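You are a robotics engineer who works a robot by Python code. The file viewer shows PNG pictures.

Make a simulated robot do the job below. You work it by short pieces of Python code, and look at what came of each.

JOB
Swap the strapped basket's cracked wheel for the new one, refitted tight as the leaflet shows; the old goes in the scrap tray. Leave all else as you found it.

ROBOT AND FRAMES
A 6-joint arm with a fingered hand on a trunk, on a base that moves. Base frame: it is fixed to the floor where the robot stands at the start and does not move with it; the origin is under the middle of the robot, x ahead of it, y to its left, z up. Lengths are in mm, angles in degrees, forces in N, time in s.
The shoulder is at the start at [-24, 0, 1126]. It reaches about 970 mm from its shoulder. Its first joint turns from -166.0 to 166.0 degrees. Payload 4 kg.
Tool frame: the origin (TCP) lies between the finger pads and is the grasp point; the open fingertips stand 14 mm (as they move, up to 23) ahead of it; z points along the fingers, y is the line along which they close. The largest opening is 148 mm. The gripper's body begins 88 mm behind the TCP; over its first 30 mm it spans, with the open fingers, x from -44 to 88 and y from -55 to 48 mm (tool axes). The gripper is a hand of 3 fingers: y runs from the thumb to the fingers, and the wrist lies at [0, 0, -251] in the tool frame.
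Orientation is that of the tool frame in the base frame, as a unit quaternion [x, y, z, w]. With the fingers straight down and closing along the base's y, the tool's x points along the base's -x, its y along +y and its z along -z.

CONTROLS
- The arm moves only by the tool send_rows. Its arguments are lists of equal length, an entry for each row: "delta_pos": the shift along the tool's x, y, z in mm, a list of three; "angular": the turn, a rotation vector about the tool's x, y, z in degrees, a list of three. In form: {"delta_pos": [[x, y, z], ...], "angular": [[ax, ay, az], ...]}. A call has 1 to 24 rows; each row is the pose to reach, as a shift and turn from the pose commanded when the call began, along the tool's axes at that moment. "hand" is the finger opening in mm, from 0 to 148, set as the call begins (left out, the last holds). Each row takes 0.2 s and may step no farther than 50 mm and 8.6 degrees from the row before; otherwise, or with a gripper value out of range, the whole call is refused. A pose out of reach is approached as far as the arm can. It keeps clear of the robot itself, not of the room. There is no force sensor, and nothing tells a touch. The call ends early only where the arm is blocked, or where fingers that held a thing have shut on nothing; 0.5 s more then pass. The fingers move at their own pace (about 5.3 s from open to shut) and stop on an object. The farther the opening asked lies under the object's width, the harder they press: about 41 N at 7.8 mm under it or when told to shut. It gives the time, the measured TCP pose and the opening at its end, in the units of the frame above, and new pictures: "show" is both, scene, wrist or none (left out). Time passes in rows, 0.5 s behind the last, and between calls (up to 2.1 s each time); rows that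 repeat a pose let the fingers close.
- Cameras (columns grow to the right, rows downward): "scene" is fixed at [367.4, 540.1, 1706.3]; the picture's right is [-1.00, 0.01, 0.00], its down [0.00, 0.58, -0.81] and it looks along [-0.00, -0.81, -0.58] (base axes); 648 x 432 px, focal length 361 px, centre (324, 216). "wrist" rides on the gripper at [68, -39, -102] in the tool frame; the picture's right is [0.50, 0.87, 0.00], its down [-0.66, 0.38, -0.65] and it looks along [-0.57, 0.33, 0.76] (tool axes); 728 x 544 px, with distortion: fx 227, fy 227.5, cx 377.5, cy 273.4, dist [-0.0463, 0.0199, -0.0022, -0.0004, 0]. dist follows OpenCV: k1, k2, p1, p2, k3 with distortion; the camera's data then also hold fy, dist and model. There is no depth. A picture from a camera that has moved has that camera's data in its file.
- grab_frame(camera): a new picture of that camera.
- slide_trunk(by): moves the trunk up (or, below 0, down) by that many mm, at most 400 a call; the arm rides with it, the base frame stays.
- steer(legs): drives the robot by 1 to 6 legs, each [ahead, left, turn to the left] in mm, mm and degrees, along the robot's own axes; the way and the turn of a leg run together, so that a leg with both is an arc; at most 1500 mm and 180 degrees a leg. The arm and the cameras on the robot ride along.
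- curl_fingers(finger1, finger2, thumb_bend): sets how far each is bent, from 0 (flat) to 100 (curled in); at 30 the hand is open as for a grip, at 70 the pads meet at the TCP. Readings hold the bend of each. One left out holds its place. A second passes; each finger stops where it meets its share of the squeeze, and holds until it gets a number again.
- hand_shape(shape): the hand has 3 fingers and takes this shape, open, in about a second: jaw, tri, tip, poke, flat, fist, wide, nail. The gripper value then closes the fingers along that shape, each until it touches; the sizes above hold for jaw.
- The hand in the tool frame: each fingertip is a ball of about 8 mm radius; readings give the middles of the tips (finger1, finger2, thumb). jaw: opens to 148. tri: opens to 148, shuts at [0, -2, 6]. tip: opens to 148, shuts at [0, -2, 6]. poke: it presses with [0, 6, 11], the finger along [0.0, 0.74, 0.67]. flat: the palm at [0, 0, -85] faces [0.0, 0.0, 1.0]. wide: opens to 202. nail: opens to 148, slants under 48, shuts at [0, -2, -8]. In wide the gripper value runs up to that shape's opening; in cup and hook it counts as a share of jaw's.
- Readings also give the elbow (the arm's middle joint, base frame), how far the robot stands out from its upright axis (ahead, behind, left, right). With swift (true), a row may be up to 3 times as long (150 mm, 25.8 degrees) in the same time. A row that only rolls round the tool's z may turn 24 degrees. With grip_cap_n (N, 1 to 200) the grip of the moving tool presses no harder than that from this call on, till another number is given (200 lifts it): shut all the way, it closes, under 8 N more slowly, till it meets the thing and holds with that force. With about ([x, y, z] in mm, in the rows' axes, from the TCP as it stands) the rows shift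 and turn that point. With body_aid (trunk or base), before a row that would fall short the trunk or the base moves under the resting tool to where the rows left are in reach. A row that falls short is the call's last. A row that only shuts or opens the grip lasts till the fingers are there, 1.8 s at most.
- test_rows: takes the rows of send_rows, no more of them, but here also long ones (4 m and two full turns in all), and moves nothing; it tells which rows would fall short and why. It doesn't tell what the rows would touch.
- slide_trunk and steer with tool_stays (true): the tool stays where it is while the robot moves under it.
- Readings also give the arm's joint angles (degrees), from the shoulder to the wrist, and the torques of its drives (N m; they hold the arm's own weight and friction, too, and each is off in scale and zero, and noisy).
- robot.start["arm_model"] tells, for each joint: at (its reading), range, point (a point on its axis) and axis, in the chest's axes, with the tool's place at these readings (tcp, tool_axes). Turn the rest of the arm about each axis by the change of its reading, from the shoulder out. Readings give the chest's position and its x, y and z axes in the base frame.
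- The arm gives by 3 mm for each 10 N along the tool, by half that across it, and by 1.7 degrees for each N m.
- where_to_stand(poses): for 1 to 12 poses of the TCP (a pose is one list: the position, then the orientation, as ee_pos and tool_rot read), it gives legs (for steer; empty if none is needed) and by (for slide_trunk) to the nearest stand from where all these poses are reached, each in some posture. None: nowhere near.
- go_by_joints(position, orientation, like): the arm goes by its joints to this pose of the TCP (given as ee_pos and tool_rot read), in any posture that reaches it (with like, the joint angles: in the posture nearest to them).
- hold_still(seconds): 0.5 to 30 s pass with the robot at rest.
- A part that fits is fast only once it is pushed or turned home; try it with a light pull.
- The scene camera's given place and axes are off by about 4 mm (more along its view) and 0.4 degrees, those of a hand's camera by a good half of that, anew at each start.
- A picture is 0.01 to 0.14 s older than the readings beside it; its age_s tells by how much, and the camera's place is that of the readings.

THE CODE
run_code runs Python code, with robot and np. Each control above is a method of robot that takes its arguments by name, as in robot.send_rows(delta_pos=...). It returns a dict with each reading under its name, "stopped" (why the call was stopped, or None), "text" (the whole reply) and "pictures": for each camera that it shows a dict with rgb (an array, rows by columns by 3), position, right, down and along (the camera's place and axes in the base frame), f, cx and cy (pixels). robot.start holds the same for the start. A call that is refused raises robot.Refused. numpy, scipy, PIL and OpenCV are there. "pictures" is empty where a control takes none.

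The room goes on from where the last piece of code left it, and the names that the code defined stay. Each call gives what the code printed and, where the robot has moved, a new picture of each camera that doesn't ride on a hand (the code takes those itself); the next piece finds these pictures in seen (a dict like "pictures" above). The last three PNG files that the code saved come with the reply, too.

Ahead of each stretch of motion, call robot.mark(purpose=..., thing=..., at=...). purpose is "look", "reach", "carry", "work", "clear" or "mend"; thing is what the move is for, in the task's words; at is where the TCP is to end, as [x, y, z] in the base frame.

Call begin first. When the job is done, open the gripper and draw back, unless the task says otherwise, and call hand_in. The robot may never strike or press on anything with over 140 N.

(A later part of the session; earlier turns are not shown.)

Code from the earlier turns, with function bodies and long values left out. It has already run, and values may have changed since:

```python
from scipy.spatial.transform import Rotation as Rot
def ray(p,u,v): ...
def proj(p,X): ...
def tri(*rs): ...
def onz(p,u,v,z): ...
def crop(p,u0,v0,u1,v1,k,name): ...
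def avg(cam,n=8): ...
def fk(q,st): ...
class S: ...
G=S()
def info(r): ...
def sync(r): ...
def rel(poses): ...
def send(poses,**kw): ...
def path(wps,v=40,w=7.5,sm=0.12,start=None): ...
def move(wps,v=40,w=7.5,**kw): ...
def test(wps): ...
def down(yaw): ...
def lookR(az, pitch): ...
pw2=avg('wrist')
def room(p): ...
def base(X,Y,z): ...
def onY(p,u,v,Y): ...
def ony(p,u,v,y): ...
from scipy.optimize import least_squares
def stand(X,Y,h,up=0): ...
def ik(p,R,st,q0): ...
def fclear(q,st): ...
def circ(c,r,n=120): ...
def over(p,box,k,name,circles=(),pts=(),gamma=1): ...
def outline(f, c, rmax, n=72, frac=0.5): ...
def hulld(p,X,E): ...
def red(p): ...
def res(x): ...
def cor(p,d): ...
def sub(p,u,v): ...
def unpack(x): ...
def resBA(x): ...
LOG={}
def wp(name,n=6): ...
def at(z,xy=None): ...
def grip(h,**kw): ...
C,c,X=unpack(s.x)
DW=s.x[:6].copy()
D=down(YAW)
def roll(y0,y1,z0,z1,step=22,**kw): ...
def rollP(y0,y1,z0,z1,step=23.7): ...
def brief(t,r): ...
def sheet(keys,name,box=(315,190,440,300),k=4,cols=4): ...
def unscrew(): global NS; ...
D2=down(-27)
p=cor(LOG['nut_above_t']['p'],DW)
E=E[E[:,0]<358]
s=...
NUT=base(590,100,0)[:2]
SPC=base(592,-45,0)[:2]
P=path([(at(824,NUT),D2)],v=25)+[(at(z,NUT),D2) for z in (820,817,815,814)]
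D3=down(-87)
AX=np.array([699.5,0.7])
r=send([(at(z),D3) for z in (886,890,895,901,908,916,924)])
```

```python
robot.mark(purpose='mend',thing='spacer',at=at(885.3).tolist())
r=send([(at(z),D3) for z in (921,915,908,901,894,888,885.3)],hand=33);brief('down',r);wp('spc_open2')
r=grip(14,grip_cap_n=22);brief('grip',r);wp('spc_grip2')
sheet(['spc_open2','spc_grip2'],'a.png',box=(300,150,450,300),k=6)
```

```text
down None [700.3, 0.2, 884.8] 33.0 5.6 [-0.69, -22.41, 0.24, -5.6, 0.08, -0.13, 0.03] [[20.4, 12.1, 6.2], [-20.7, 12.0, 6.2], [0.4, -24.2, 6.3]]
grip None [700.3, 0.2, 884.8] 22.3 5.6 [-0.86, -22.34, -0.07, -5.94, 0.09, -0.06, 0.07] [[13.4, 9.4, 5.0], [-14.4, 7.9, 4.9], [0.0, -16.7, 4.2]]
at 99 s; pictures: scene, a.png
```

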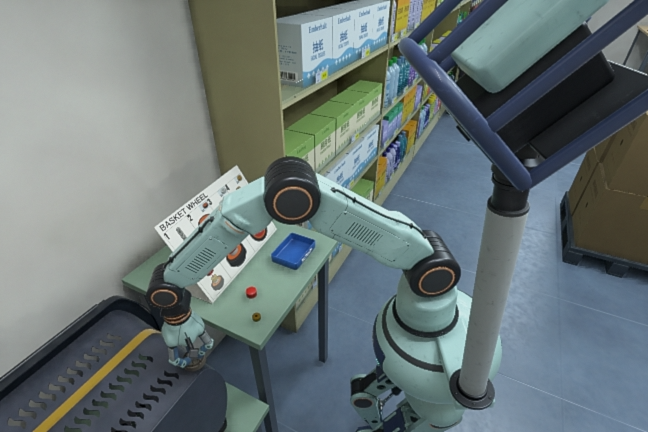

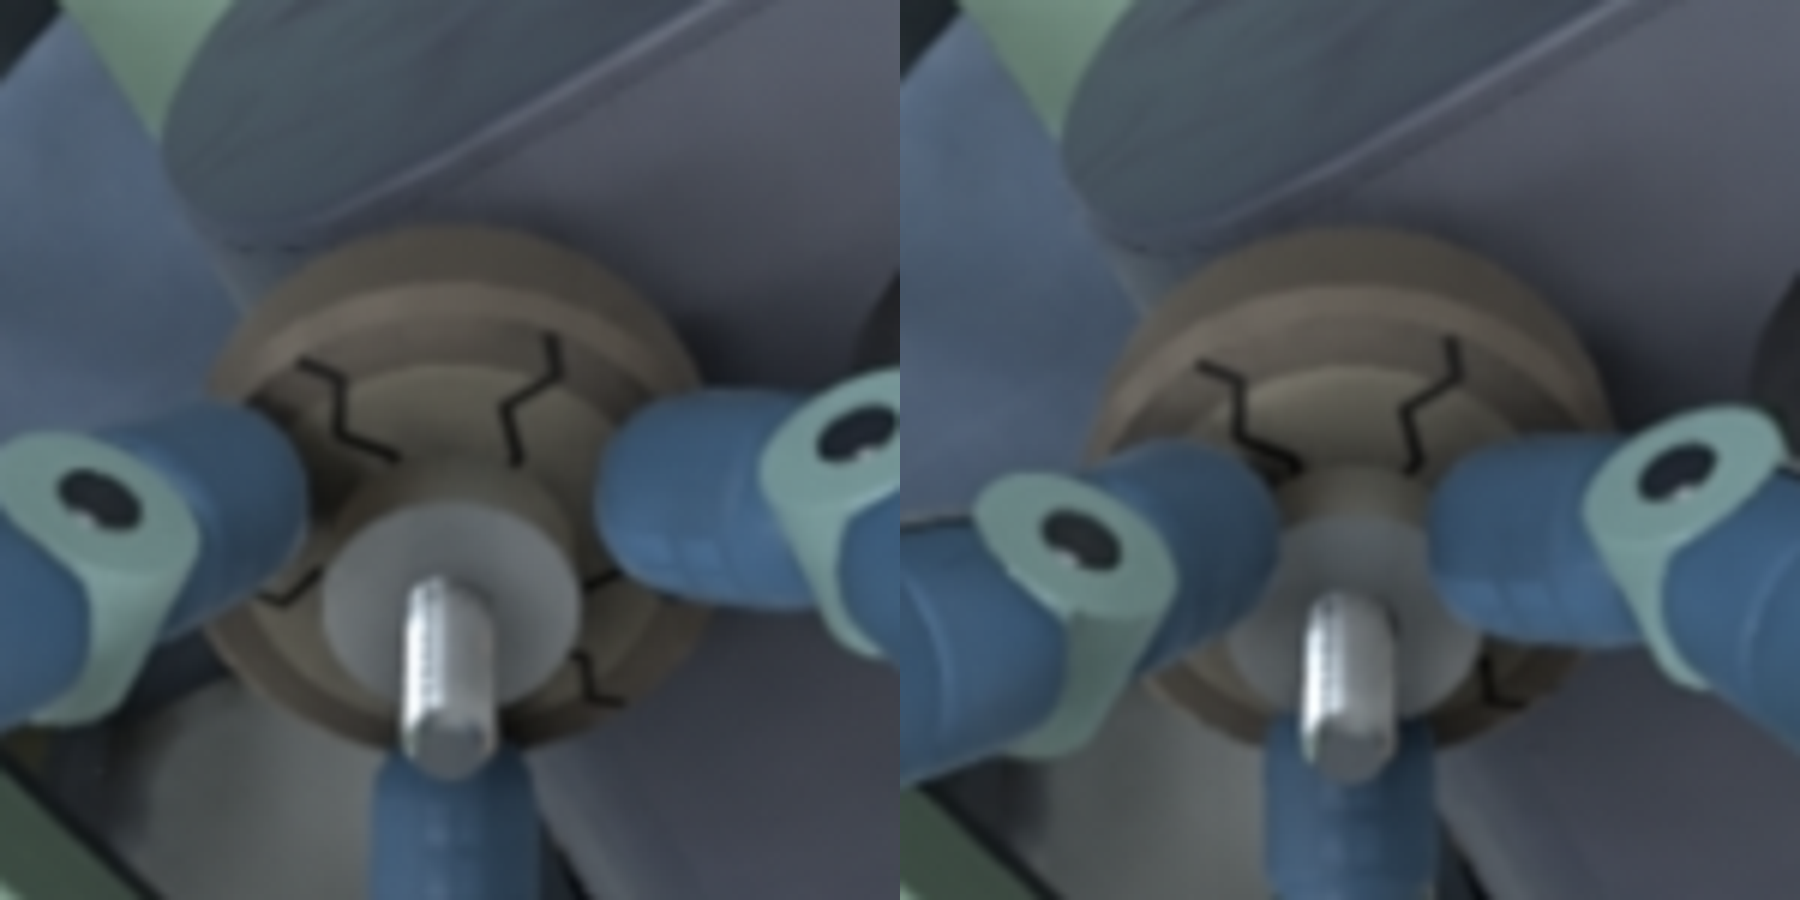

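```python
robot.mark(purpose='carry',thing='spacer',at=at(814,SPC).round().tolist())
r=send([(at(z),D3) for z in (888,892,897,903,910,918,926)]);brief('up',r);wp('spc_lift')
keys=['spc_lift']
if r['grip_width']>18:
    P=path([(at(936,AX*.88+SPC*.12),D3),(at(860,SPC),D3),(at(828,SPC),D3)],v=40)+[(at(z,SPC),D3) for z in (821,817,814.5,813.5)]
    r=send(P);brief('set',r);wp('spc_set');keys.append('spc_set')
sheet(keys,'a.png',box=(300,150,450,300),k=6)
```

```text
up None [699.6, -0.1, 926.1] 22.3 5.5 [-0.76, -21.46, 0.29, -6.21, 0.06, -0.08, 0.03] [[14.3, 8.0, 5.6], [-14.4, 7.9, 4.9], [0.0, -16.7, 4.2]]
set None [506.5, -309.3, 814.3] 22.0 -44.0 [1.0, -17.16, 0.17, -3.19, 0.13, -0.18, -0.01] [[14.2, 8.7, 4.8], [-14.4, 7.9, 4.9], [0.0, -16.7, 4.2]]
at 105 s; pictures: scene, a.png
```

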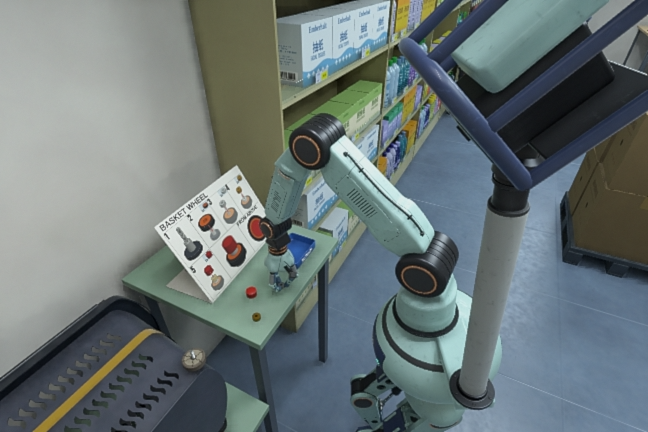

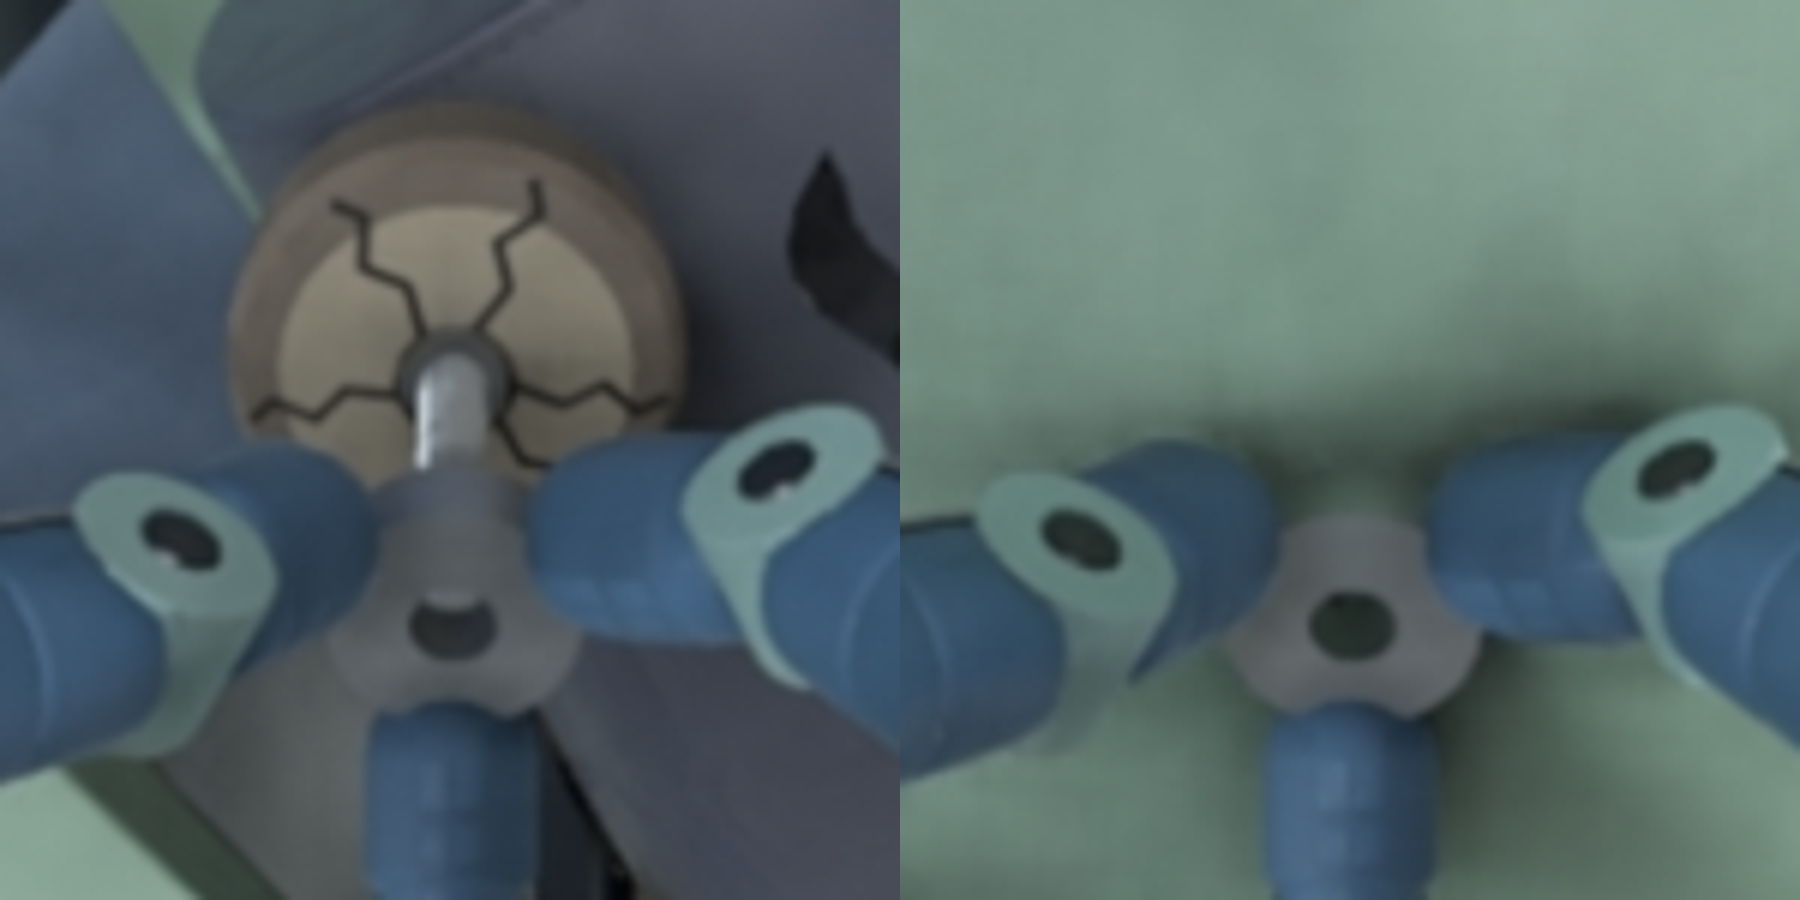

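```python
robot.mark(purpose='clear',thing='spacer',at=at(848,SPC).round().tolist())
r=send([(at(814.5,SPC),D3)]+[(at(815.5,SPC),D3)]*2,hand=40,grip_cap_n=30);brief('rel',r);wp('spc_rel')
assert r['grip_width']>32
r=send([(at(z,SPC),D3) for z in (821,832,848)],hand=72);wp('spc_left')
robot.mark(purpose='reach',thing='cracked wheel',at=at(869.5).tolist())
r=move([(at(940,AX*.7+SPC*.3),down(-130)),(at(935),D)],v=40,w=8.4);brief('above',r);wp('wh_above')
r=send([(at(z),D) for z in (922,902,884,873,869.5)]);brief('down',r);wp('wh_open')
sheet(['spc_rel','spc_left','wh_above','wh_open'],'a.png',box=(275,140,475,330),k=4,cols=2)
```

```text
rel None [507.9, -309.6, 814.4] 40.8 -43.9 [0.62, -18.23, -0.1, -3.08, -0.01, -0.04, 0.03] [[24.9, 14.0, 6.6], [-23.4, 14.0, 6.3], [0.1, -27.8, 6.2]]
above None [698.2, -0.6, 934.7] 71.1 65.7 [-0.44, -21.88, 0.19, -6.29, 0.13, -0.17, 0.01] [[38.5, 22.1, 6.4], [-37.6, 22.5, 5.6], [-0.3, -44.1, 5.8]]
down None [699.7, -0.5, 868.8] 71.1 65.7 [-0.51, -22.81, 0.0, -5.51, 0.17, -0.19, 0.0] [[38.5, 22.1, 6.4], [-37.6, 22.5, 5.6], [-0.3, -44.1, 5.8]]
at 111 s; pictures: scene, a.png
```

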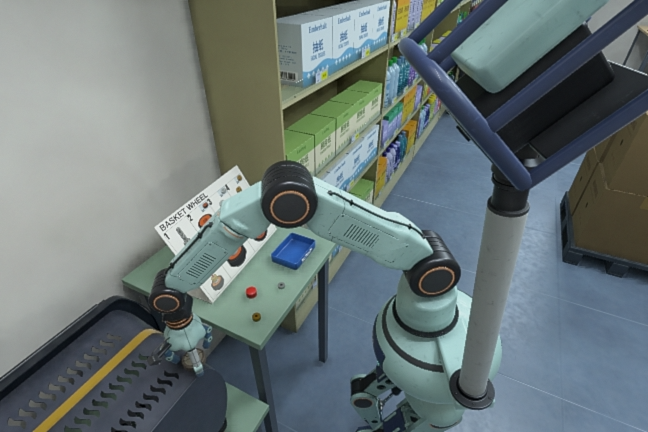

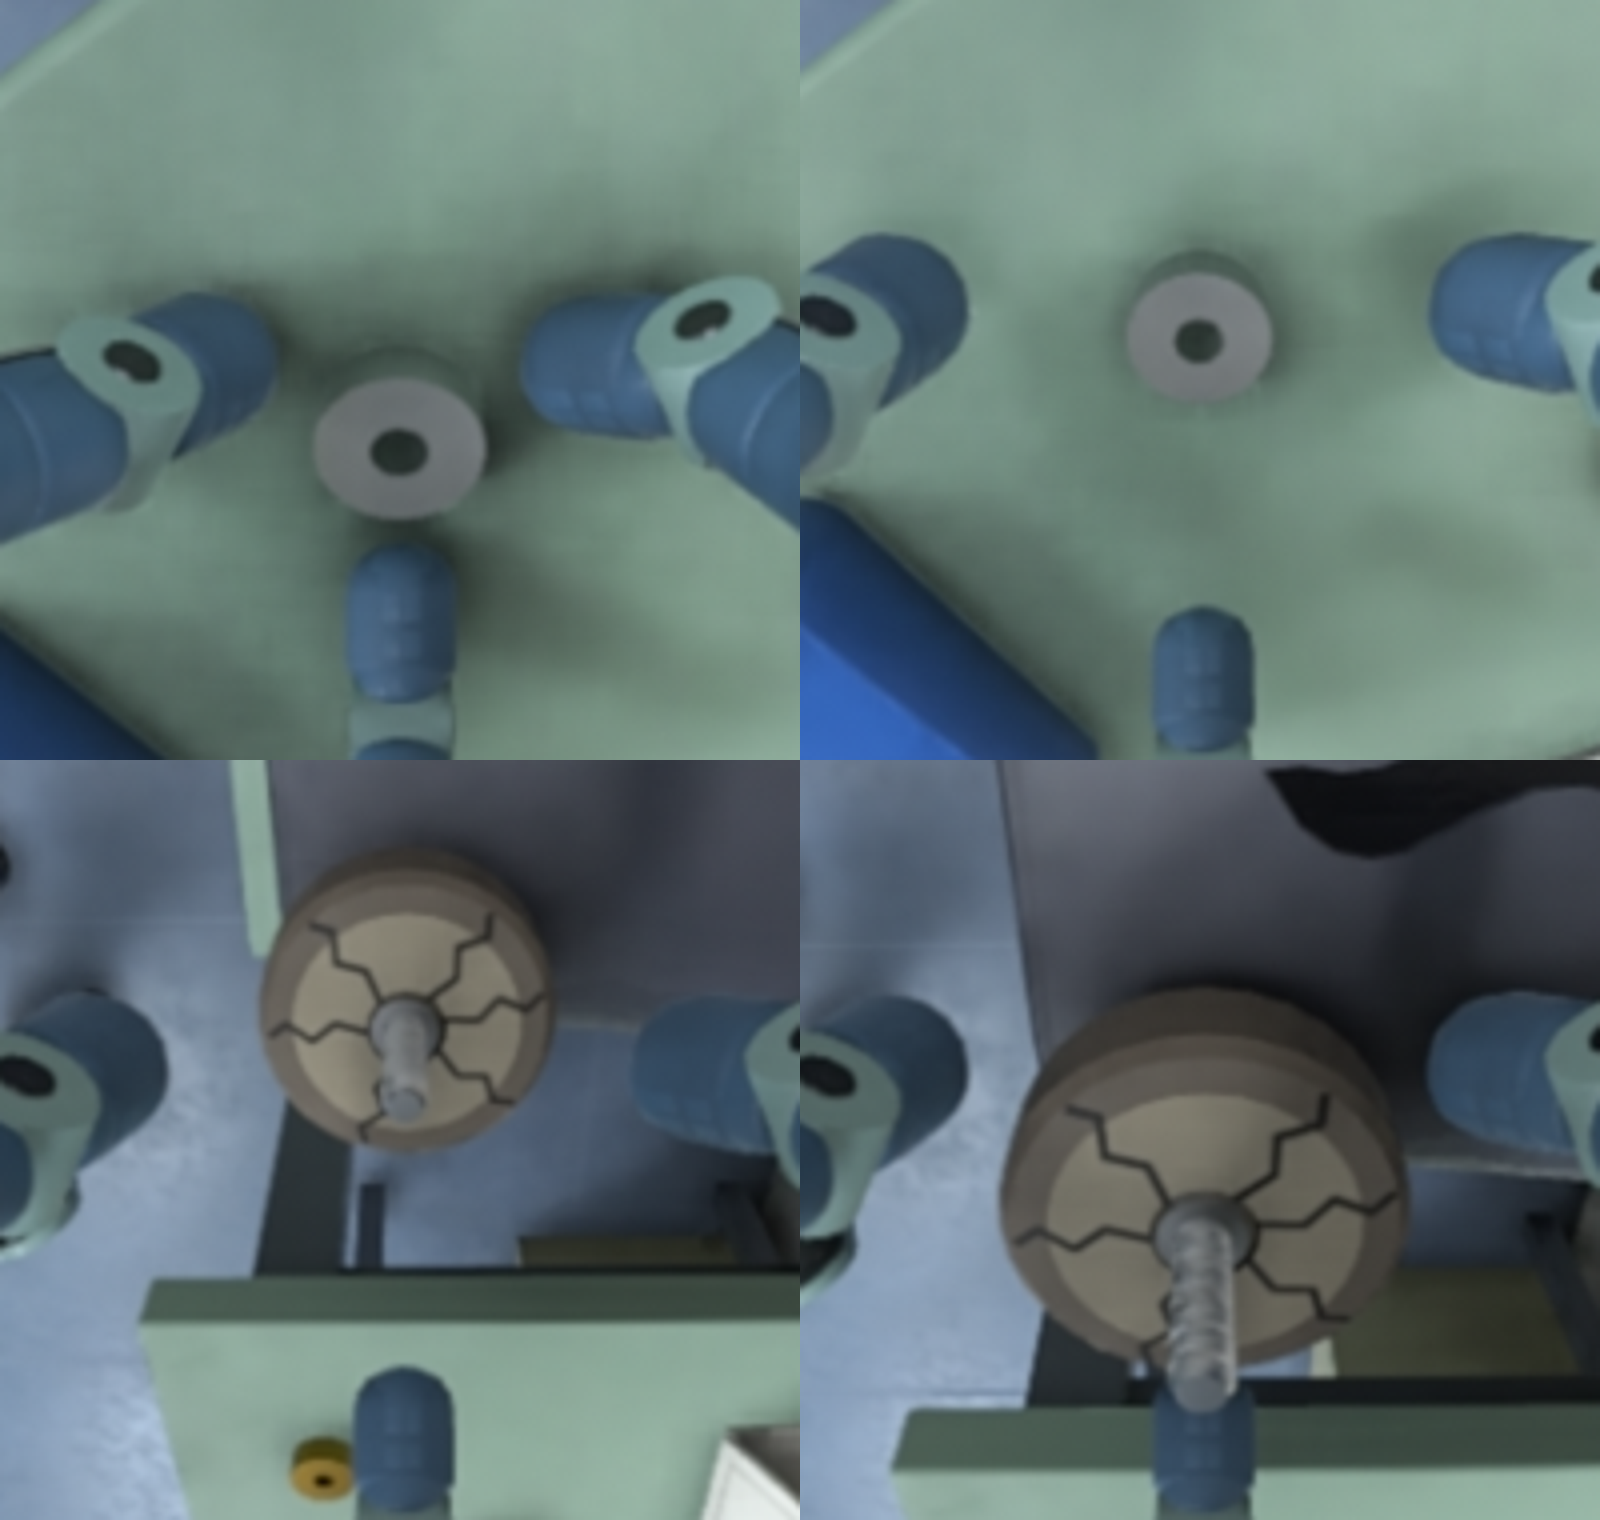

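```python
r=grip(46,grip_cap_n=22);brief('grip',r);wp('wh_grip')
assert 50<r['grip_width']<60
robot.mark(purpose='carry',thing='cracked wheel',at=[472,-481,822])
r=send([(at(z),D) for z in (872,876,881,887,894,902,910,917,922)]);brief('up',r);wp('wh_lift')
sheet(['wh_grip','wh_lift'],'a.png',box=(275,140,475,330),k=4,cols=2)
crop(LOG['wh_lift']['p'],140,170,400,330,6,'b.png')
crop(pw2,245,100,360,205,10,'c.png')
```

```text
grip None [699.7, -0.5, 868.7] 54.0 65.6 [-0.74, -22.33, 0.07, -6.08, 0.05, -0.02, 0.02] [[29.1, 16.5, 4.1], [-28.9, 16.7, 4.5], [0.1, -32.9, 4.7]]
up None [699.4, -0.4, 920.8] 53.9 65.6 [-1.35, -22.26, 0.16, -6.49, 0.05, -0.01, 0.09] [[29.1, 16.5, 4.1], [-28.9, 16.7, 4.5], [0.1, -32.9, 4.7]]
at 114 s; pictures: scene, a.png, b.png, c.png
```

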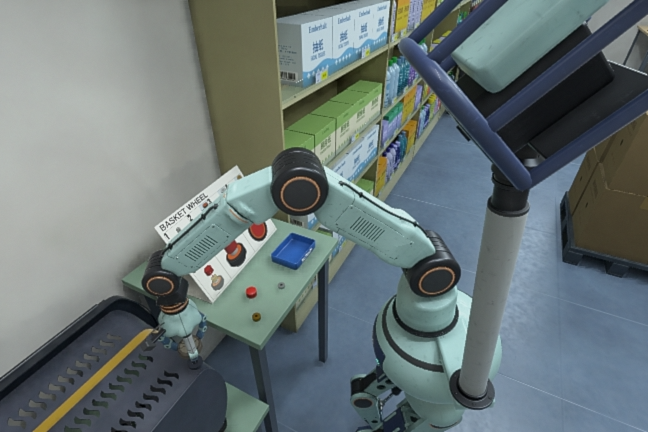

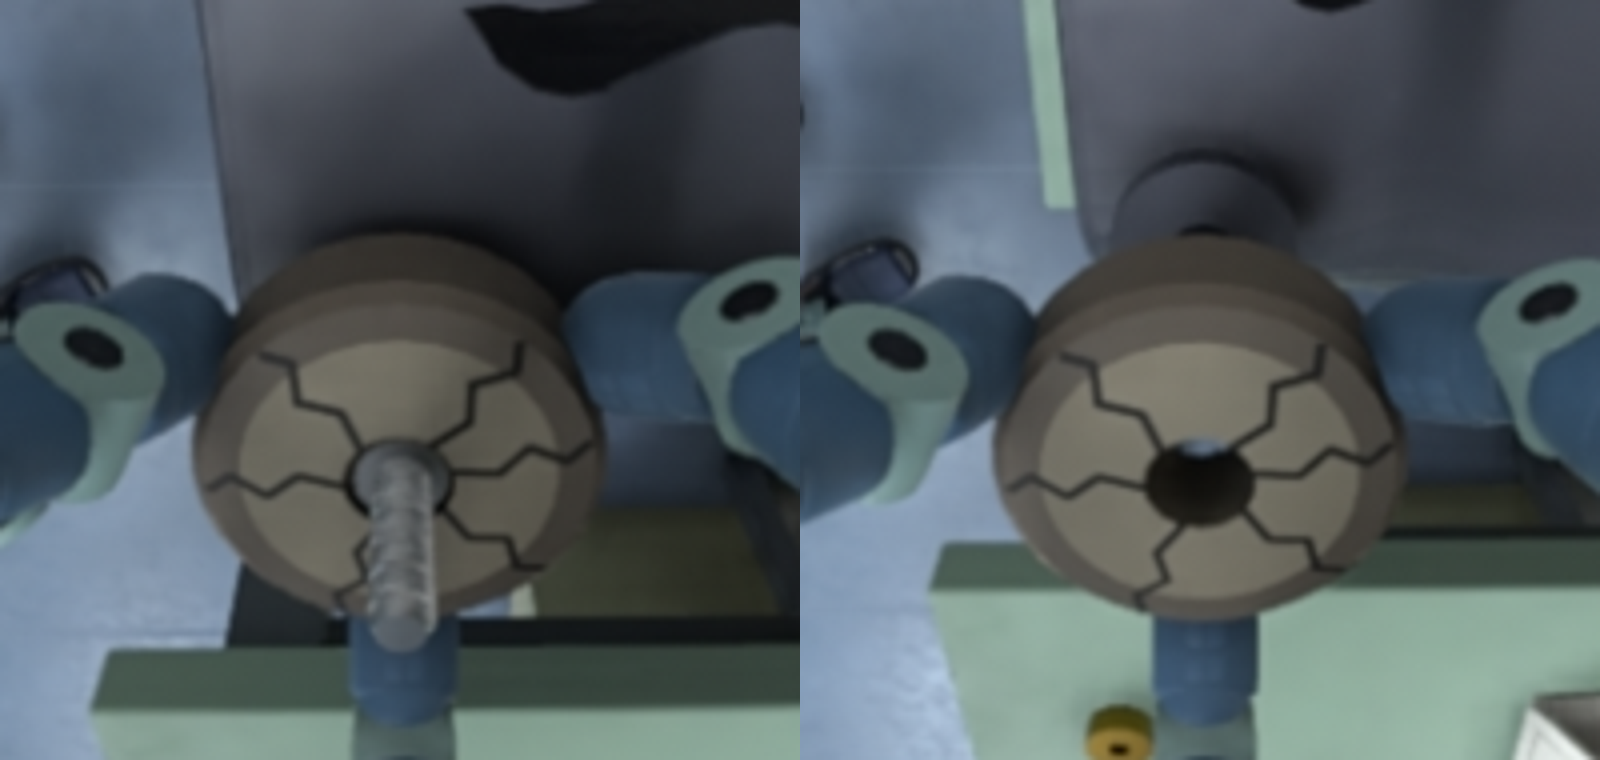

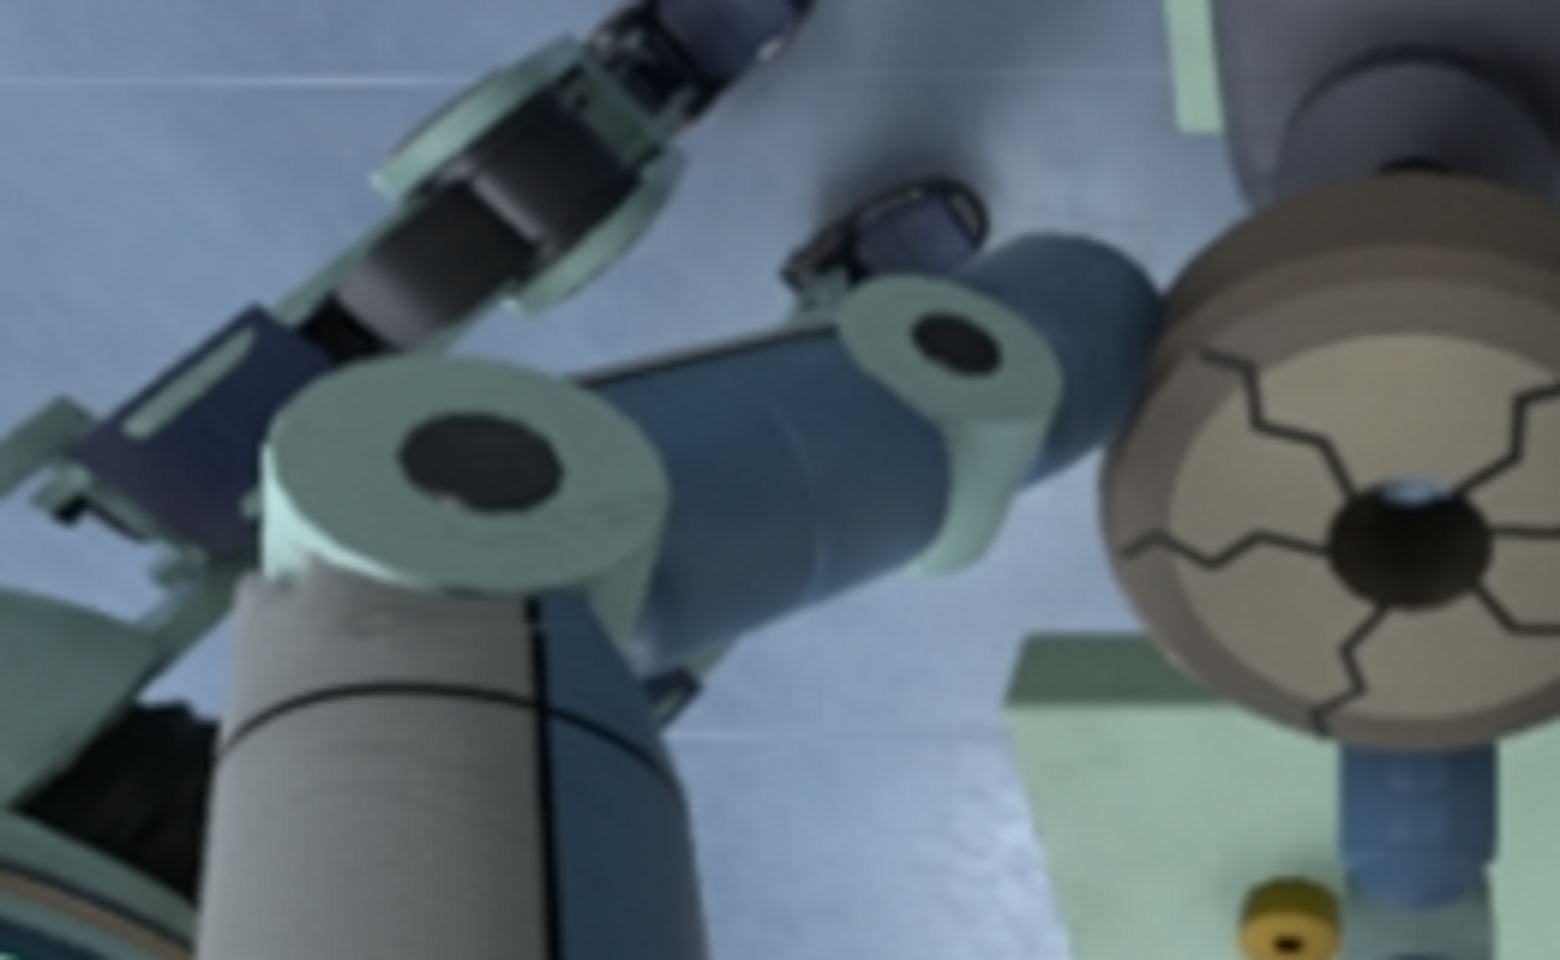

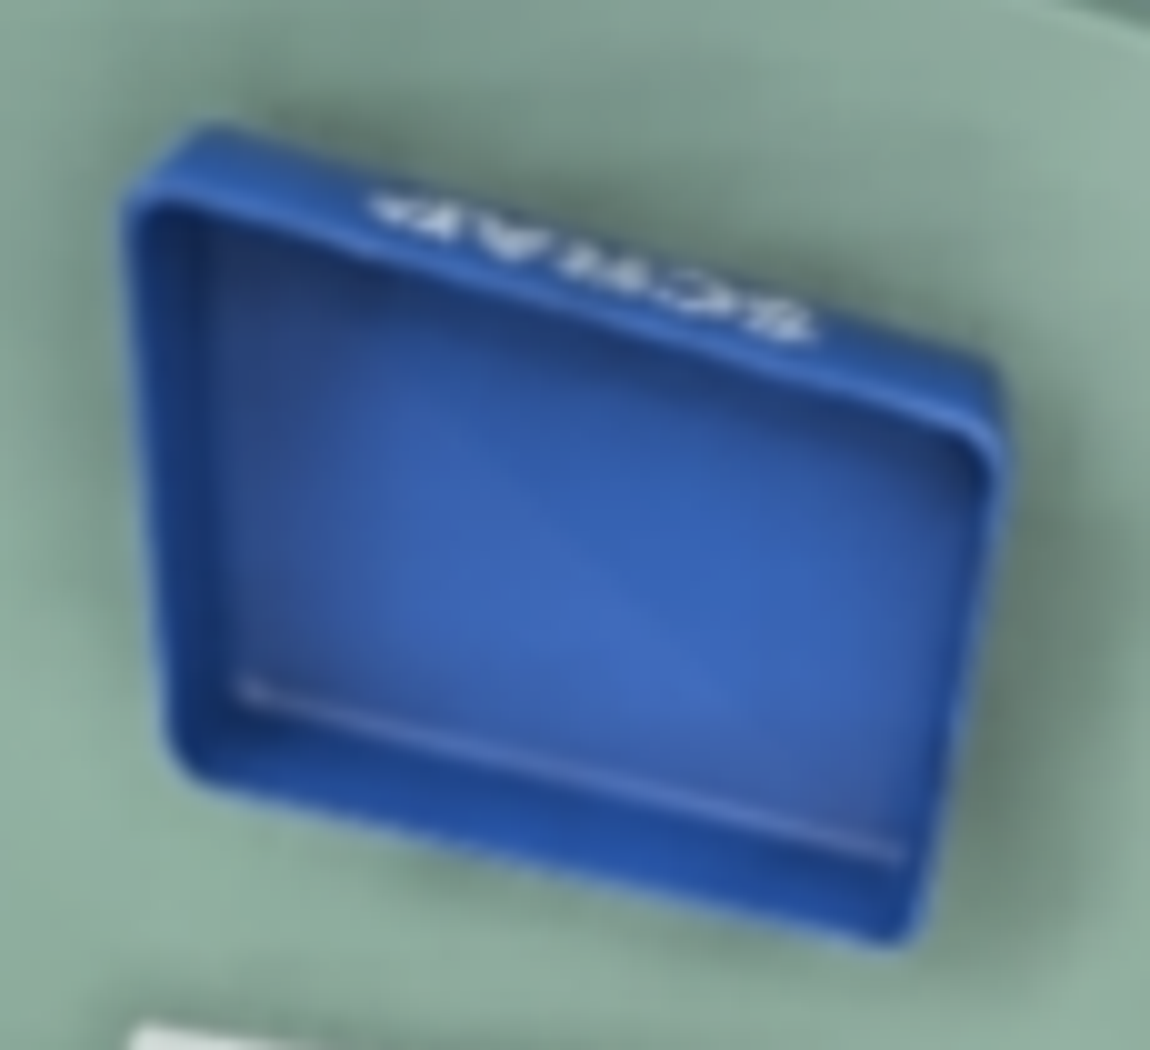

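```python
w2=C['w2'];sc=C['s']
cw=[(118,180),(1010,425),(910,960),(172,775)];cs=[(1242,660),(1125,810),(960,757),(1090,610)]
for a_,b_ in zip(cw,cs):
    t=tri(ray(w2,245+a_[0]/10-.5,100+a_[1]/10-.5),ray(sc,110+b_[0]/6-.5,130+b_[1]/6-.5));print(room(t[0]),t[1],room(onz(w2,245+a_[0]/10-.5,100+a_[1]/10-.5,832)))
print('bottom',[room(onz(w2,245+u/10-.5,100+v/10-.5,803)) for u,v in [(205,115),(1003,365)]])
p=cor(LOG['cap_above']['p'],DW);print('near wall',room(onz(p,200+550/4,130+768/4,803)),[room(onz(p,200+550/4,130+903/4,z)) for z in (828,832,836)])
# camera in the tool frame
def intool(k):
    L=LOG[k];p=cor(L['p'],DW);R=Rot.from_quat(L['st']['tool_rot']).inv();q=dict(p)
    q['position']=R.apply(p['position']-L['st']['ee_pos'])
    for n in ('right','down','along'): q[n]=R.apply(p[n])
    return q
qs=[intool(k) for k in LOG];CT=dict(qs[0])
for n in ('position','right','down','along'): CT[n]=np.mean([q[n] for q in qs],0);print(n,CT[n].round(4),np.std([q[n] for q in qs],0).round(4))
for u,v in [(140+956/6,170+344/6),(140+482/6,170+462/6)]:
    o,d=ray(CT,u-.5,v-.5);print([(o+d*(xx-o[0])/d[0]).round(1) for xx in (9,10)])
```

```text
[ 582. -279.  840.] [2.3, 2.3] [ 587. -281.  832.]
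[ 581. -133.  835.] [1.7, 1.7] [ 584. -133.  832.]
[ 695. -133.  830.] [1.1, 1.1] [ 696. -133.  832.]
[ 689. -277.  842.] [1.0, 1.0] [ 694. -281.  832.]
bottom [array([ 584., -275.,  803.]), array([ 585., -135.,  803.])]
near wall [ 638. -137.  803.] [array([ 640., -150.,  828.]), array([ 641., -143.,  832.]), array([ 643., -135.,  836.])]
position [  66.8054  -37.1536 -104.3458] [1.1268 1.001  0.7687]
right [ 0.5013  0.8653 -0.0001] [0.0008 0.0005 0.0011]
down [-0.6541  0.3788 -0.6547] [0.0012 0.001  0.0013]
along [-0.5665  0.3283  0.7559] [0.0013 0.001  0.0011]
[array([  9. , -42. , -19.5]), array([ 10. , -41.9, -21. ])]
[array([  9. , -59.7, -47.1]), array([ 10. , -59.3, -48.1])]
at 114 s; pictures: none, as the robot has not moved
```

```python
TRAY=base(648,-205,0)[:2];D4=down(-117)
robot.mark(purpose='carry',thing='cracked wheel',at=at(819,TRAY).round().tolist())
r=move([(at(938,AX*.93+TRAY*.07),down(-145)),(at(885,TRAY),D4),(at(868,TRAY),D4)],v=42);brief('above',r);p=wp('tray_above')
over(p,(200,100,550,400),4,'a.png',[],[base(X_,Y_,837) for X_ in (583,693) for Y_ in (-277,-134)])
```

```text
above None [485.3, -479.3, 868.0] 53.6 -28.4 [1.08, -21.16, -0.05, -5.07, 0.0, -0.13, 0.08] [[27.7, 17.0, 5.1], [-28.9, 16.7, 4.5], [0.1, -32.9, 4.7]]
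at 117 s; pictures: scene, a.png
```

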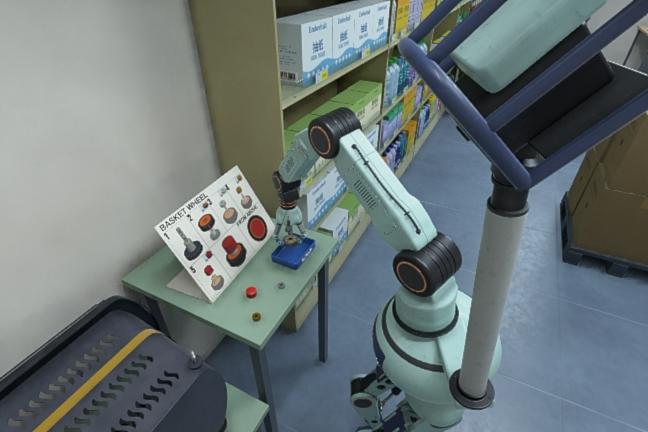

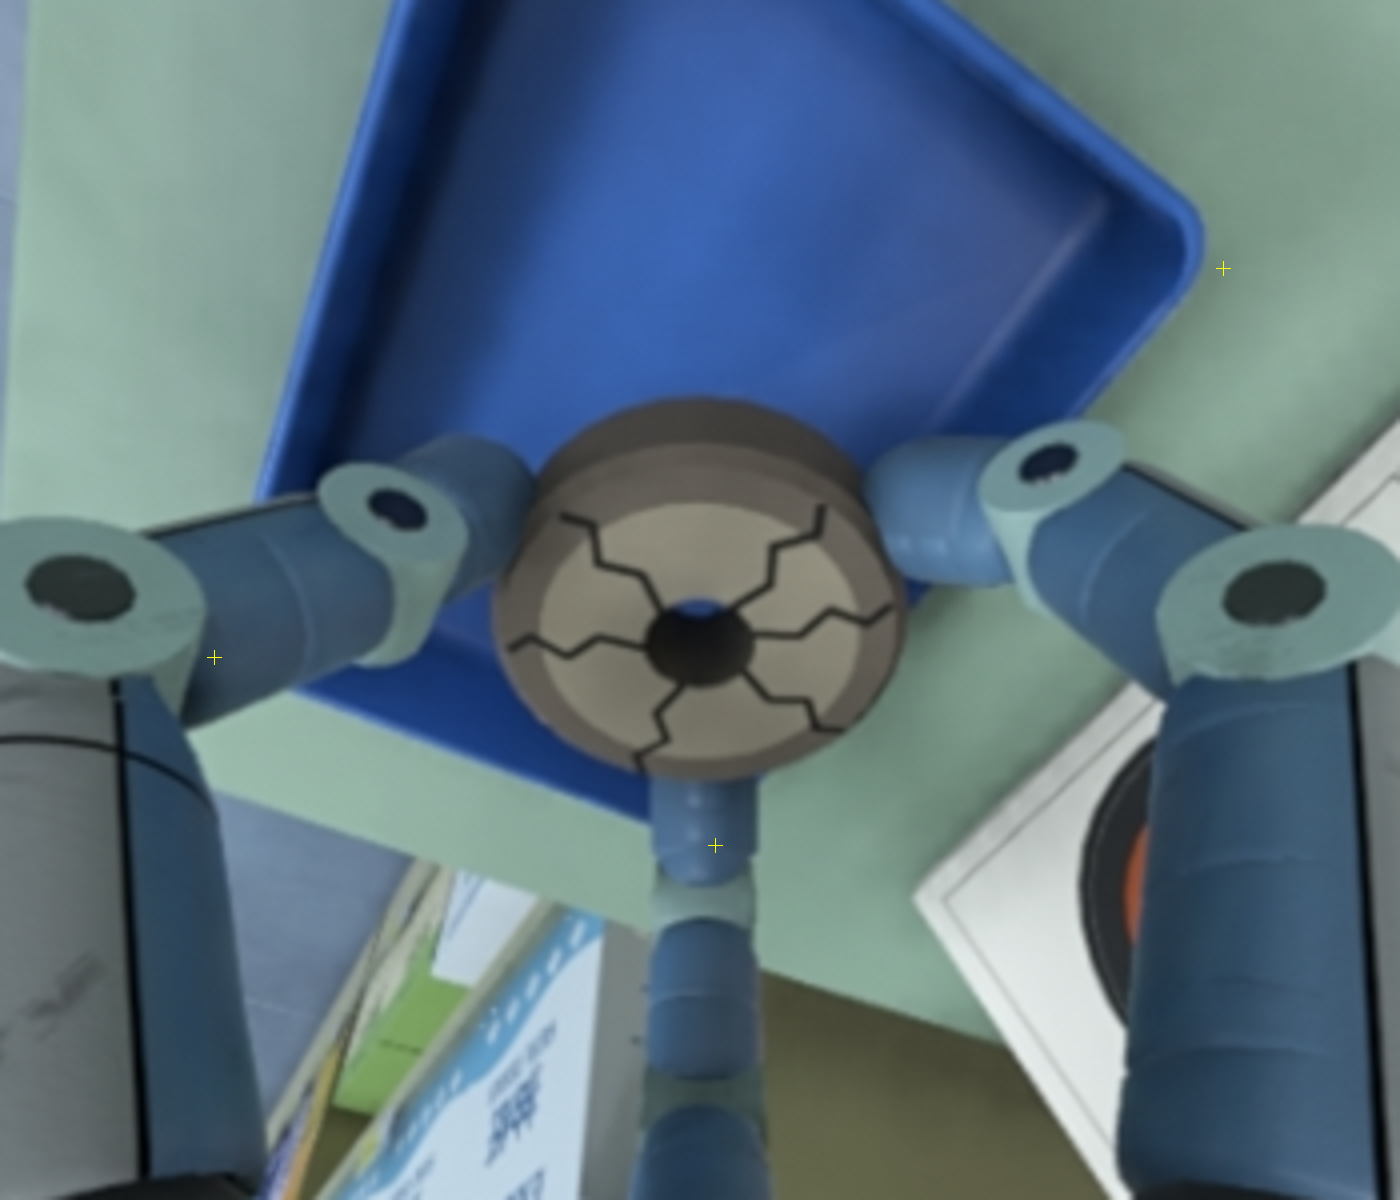

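```python
r=send([(at(z,TRAY),D4) for z in (856,840,828,821,818.5)]);brief('set',r);wp('tray_set')
robot.mark(purpose='clear',thing='cracked wheel',at=at(875,TRAY).round().tolist())
r=grip(64);brief('rel',r);wp('tray_rel')
assert r['grip_width']>60
r=send([(at(z,TRAY),D4) for z in (823,832,850,875)]);wp('tray_left')
sheet(['tray_set','tray_rel','tray_left'],'a.png',box=(225,110,525,380),k=2)
```

```text
set None [485.2, -476.9, 819.3] 54.0 -28.9 [1.03, -19.48, 0.14, -4.28, 0.04, -0.24, 0.07] [[27.7, 17.0, 5.1], [-28.9, 16.7, 4.5], [0.1, -32.9, 4.7]]
rel None [485.5, -477.6, 820.2] 62.7 -29.0 [1.27, -19.84, 0.29, -4.7, 0.1, 0.01, 0.03] [[32.0, 18.8, 5.5], [-32.1, 19.1, 4.7], [-0.7, -37.7, 4.3]]
at 121 s; pictures: scene, a.png
```

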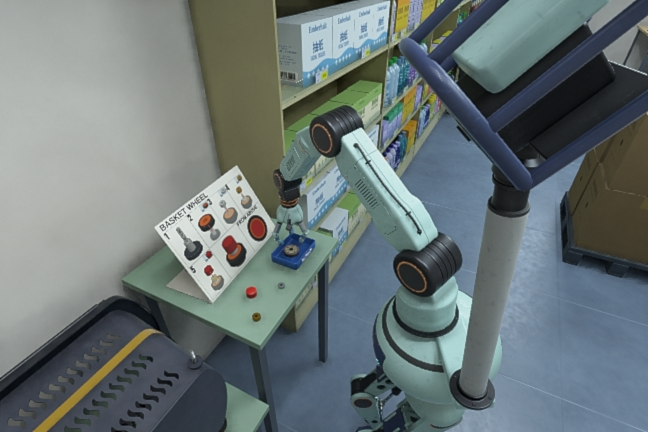

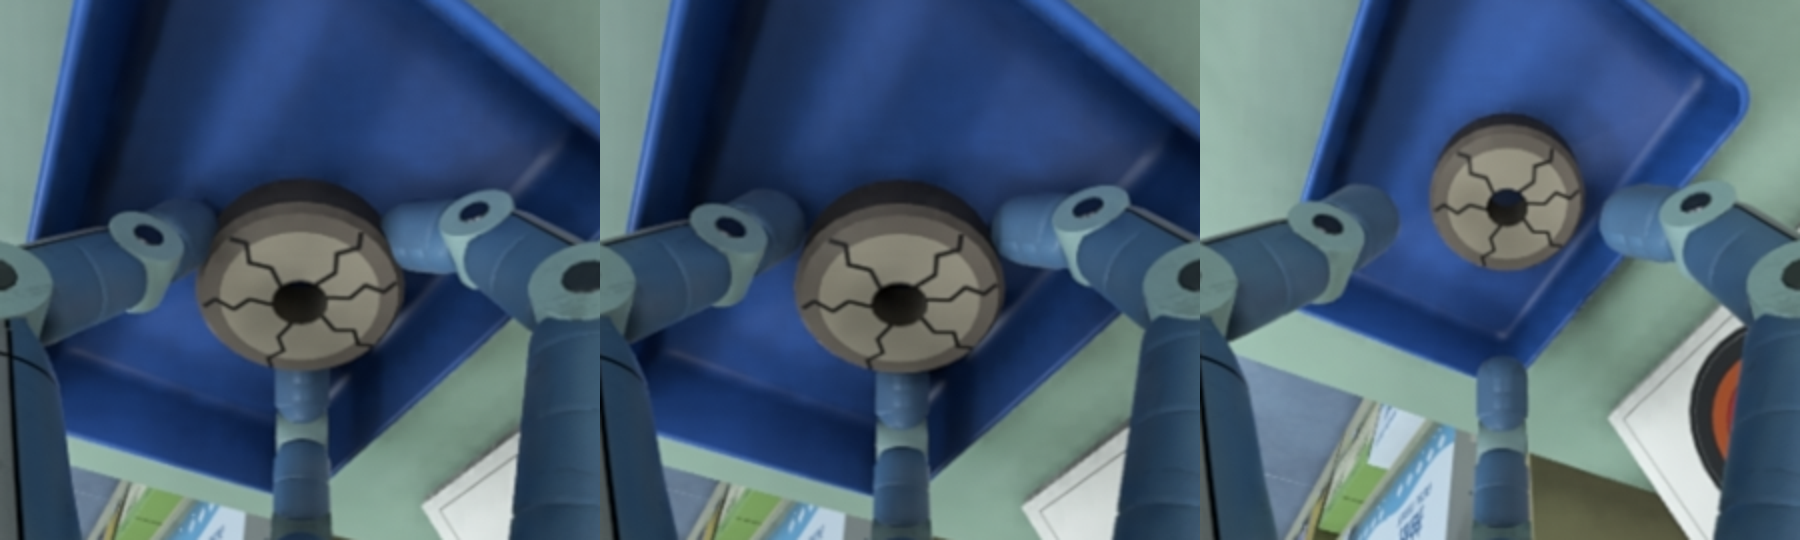

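```python
STAND0=np.array(G.st['robot x, y, heading']);CH0=np.mean([LOG[k]['st']['chest position'] for k in LOG],0);print(STAND0,CH0,room([*STAND0[:2],0]))
robot.mark(purpose='reach',thing='new wheel',at=base(1038,-292,817).round().tolist())
r=move([(base(680,-170,1090),down(-135)),(base(735,-130,1130),D)],v=45,hand=72);brief('up',r)
def step(X,Y):
    x,y,h=G.st['robot x, y, heading'];d=Rot.from_euler('z',-h,degrees=True).apply(base(X,Y,0)-[x,y,0]);t0=G.st['time_s']
    r=robot.steer(legs=[[float(d[0]),float(d[1]),float(-h)]]);sync(r)
    print('way',round(np.linalg.norm(d)),'dt',round(r['time_s']-t0,1),r['stopped'],room([*r['robot x, y, heading'][:2],0]),room(r['ee_pos']));return r
r=step(258,-96);print(r['text'])
```

```text
[148.  -77.7   0. ] [  95.21904762  -75.17380952 1130.38095238] [167.  -2.   0.]
up None [595.5, -449.9, 1129.7] 71.1 15.4 [1.66, -20.7, -0.12, -6.99, 0.18, -0.16, 0.01] [[38.3, 21.6, 6.6], [-38.1, 22.2, 6.4], [-0.1, -43.9, 5.7]]
way 131 dt 2.1 None [257. -94.   0.] [ 826. -226. 1129.]
time_s: 124.8
ee_pos: [633.1, -576.2, 1128.8]
tool_rot: [0.958, 0.286, 0.0, 0.001]
grip_width: 71.1
shape: jaw
bend: [51.0, 51.0, 51.0]
fingertips: [[38.3, 21.6, 6.6], [-38.1, 22.2, 6.4], [-0.1, -43.9, 5.7]]
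joint angles: [40.9, 30.8, 0.0, 63.6, 4.9, 79.7, 15.3]
joint torques: [1.06, -20.68, 0.37, -7.35, 0.09, 0.02, 0.02]
elbow: [372.1, -348.0, 1404.6]
trunk travel left (down, up): [-276.0, 41.0]
robot x, y, heading: [186.3, -200.7, -0.1]
stands out: [523.0, 277.0, 335.0, 448.0]
chest position: [133.6, -201.1, 1129.8]
chest axes: [[0.9913, 0.0001, -0.1314], [0.0, 1.0, 0.0002], [0.1314, -0.0002, 0.9913]]
at 125 s; pictures: scene
```

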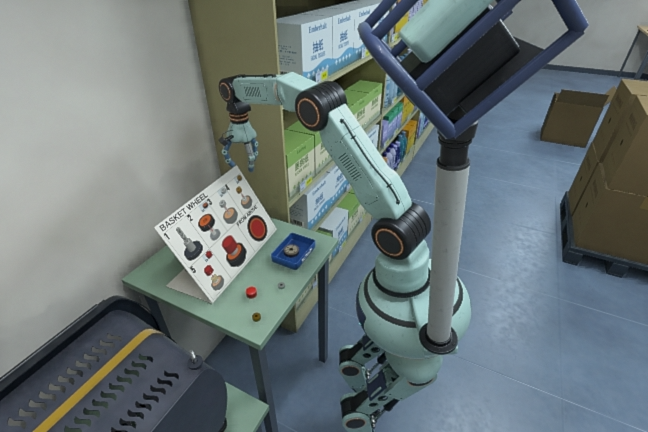

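```python
r=step(352,-96)
p=wp('near1');crop(p,0,0,728,544,2,'a.png')
crop(avg('scene',3),240,200,480,432,5,'b.png')
```

```text
way 95 dt 1.4 None [353. -97.   0.] [ 922. -226. 1130.]
at 126 s; pictures: scene, a.png, b.png
```

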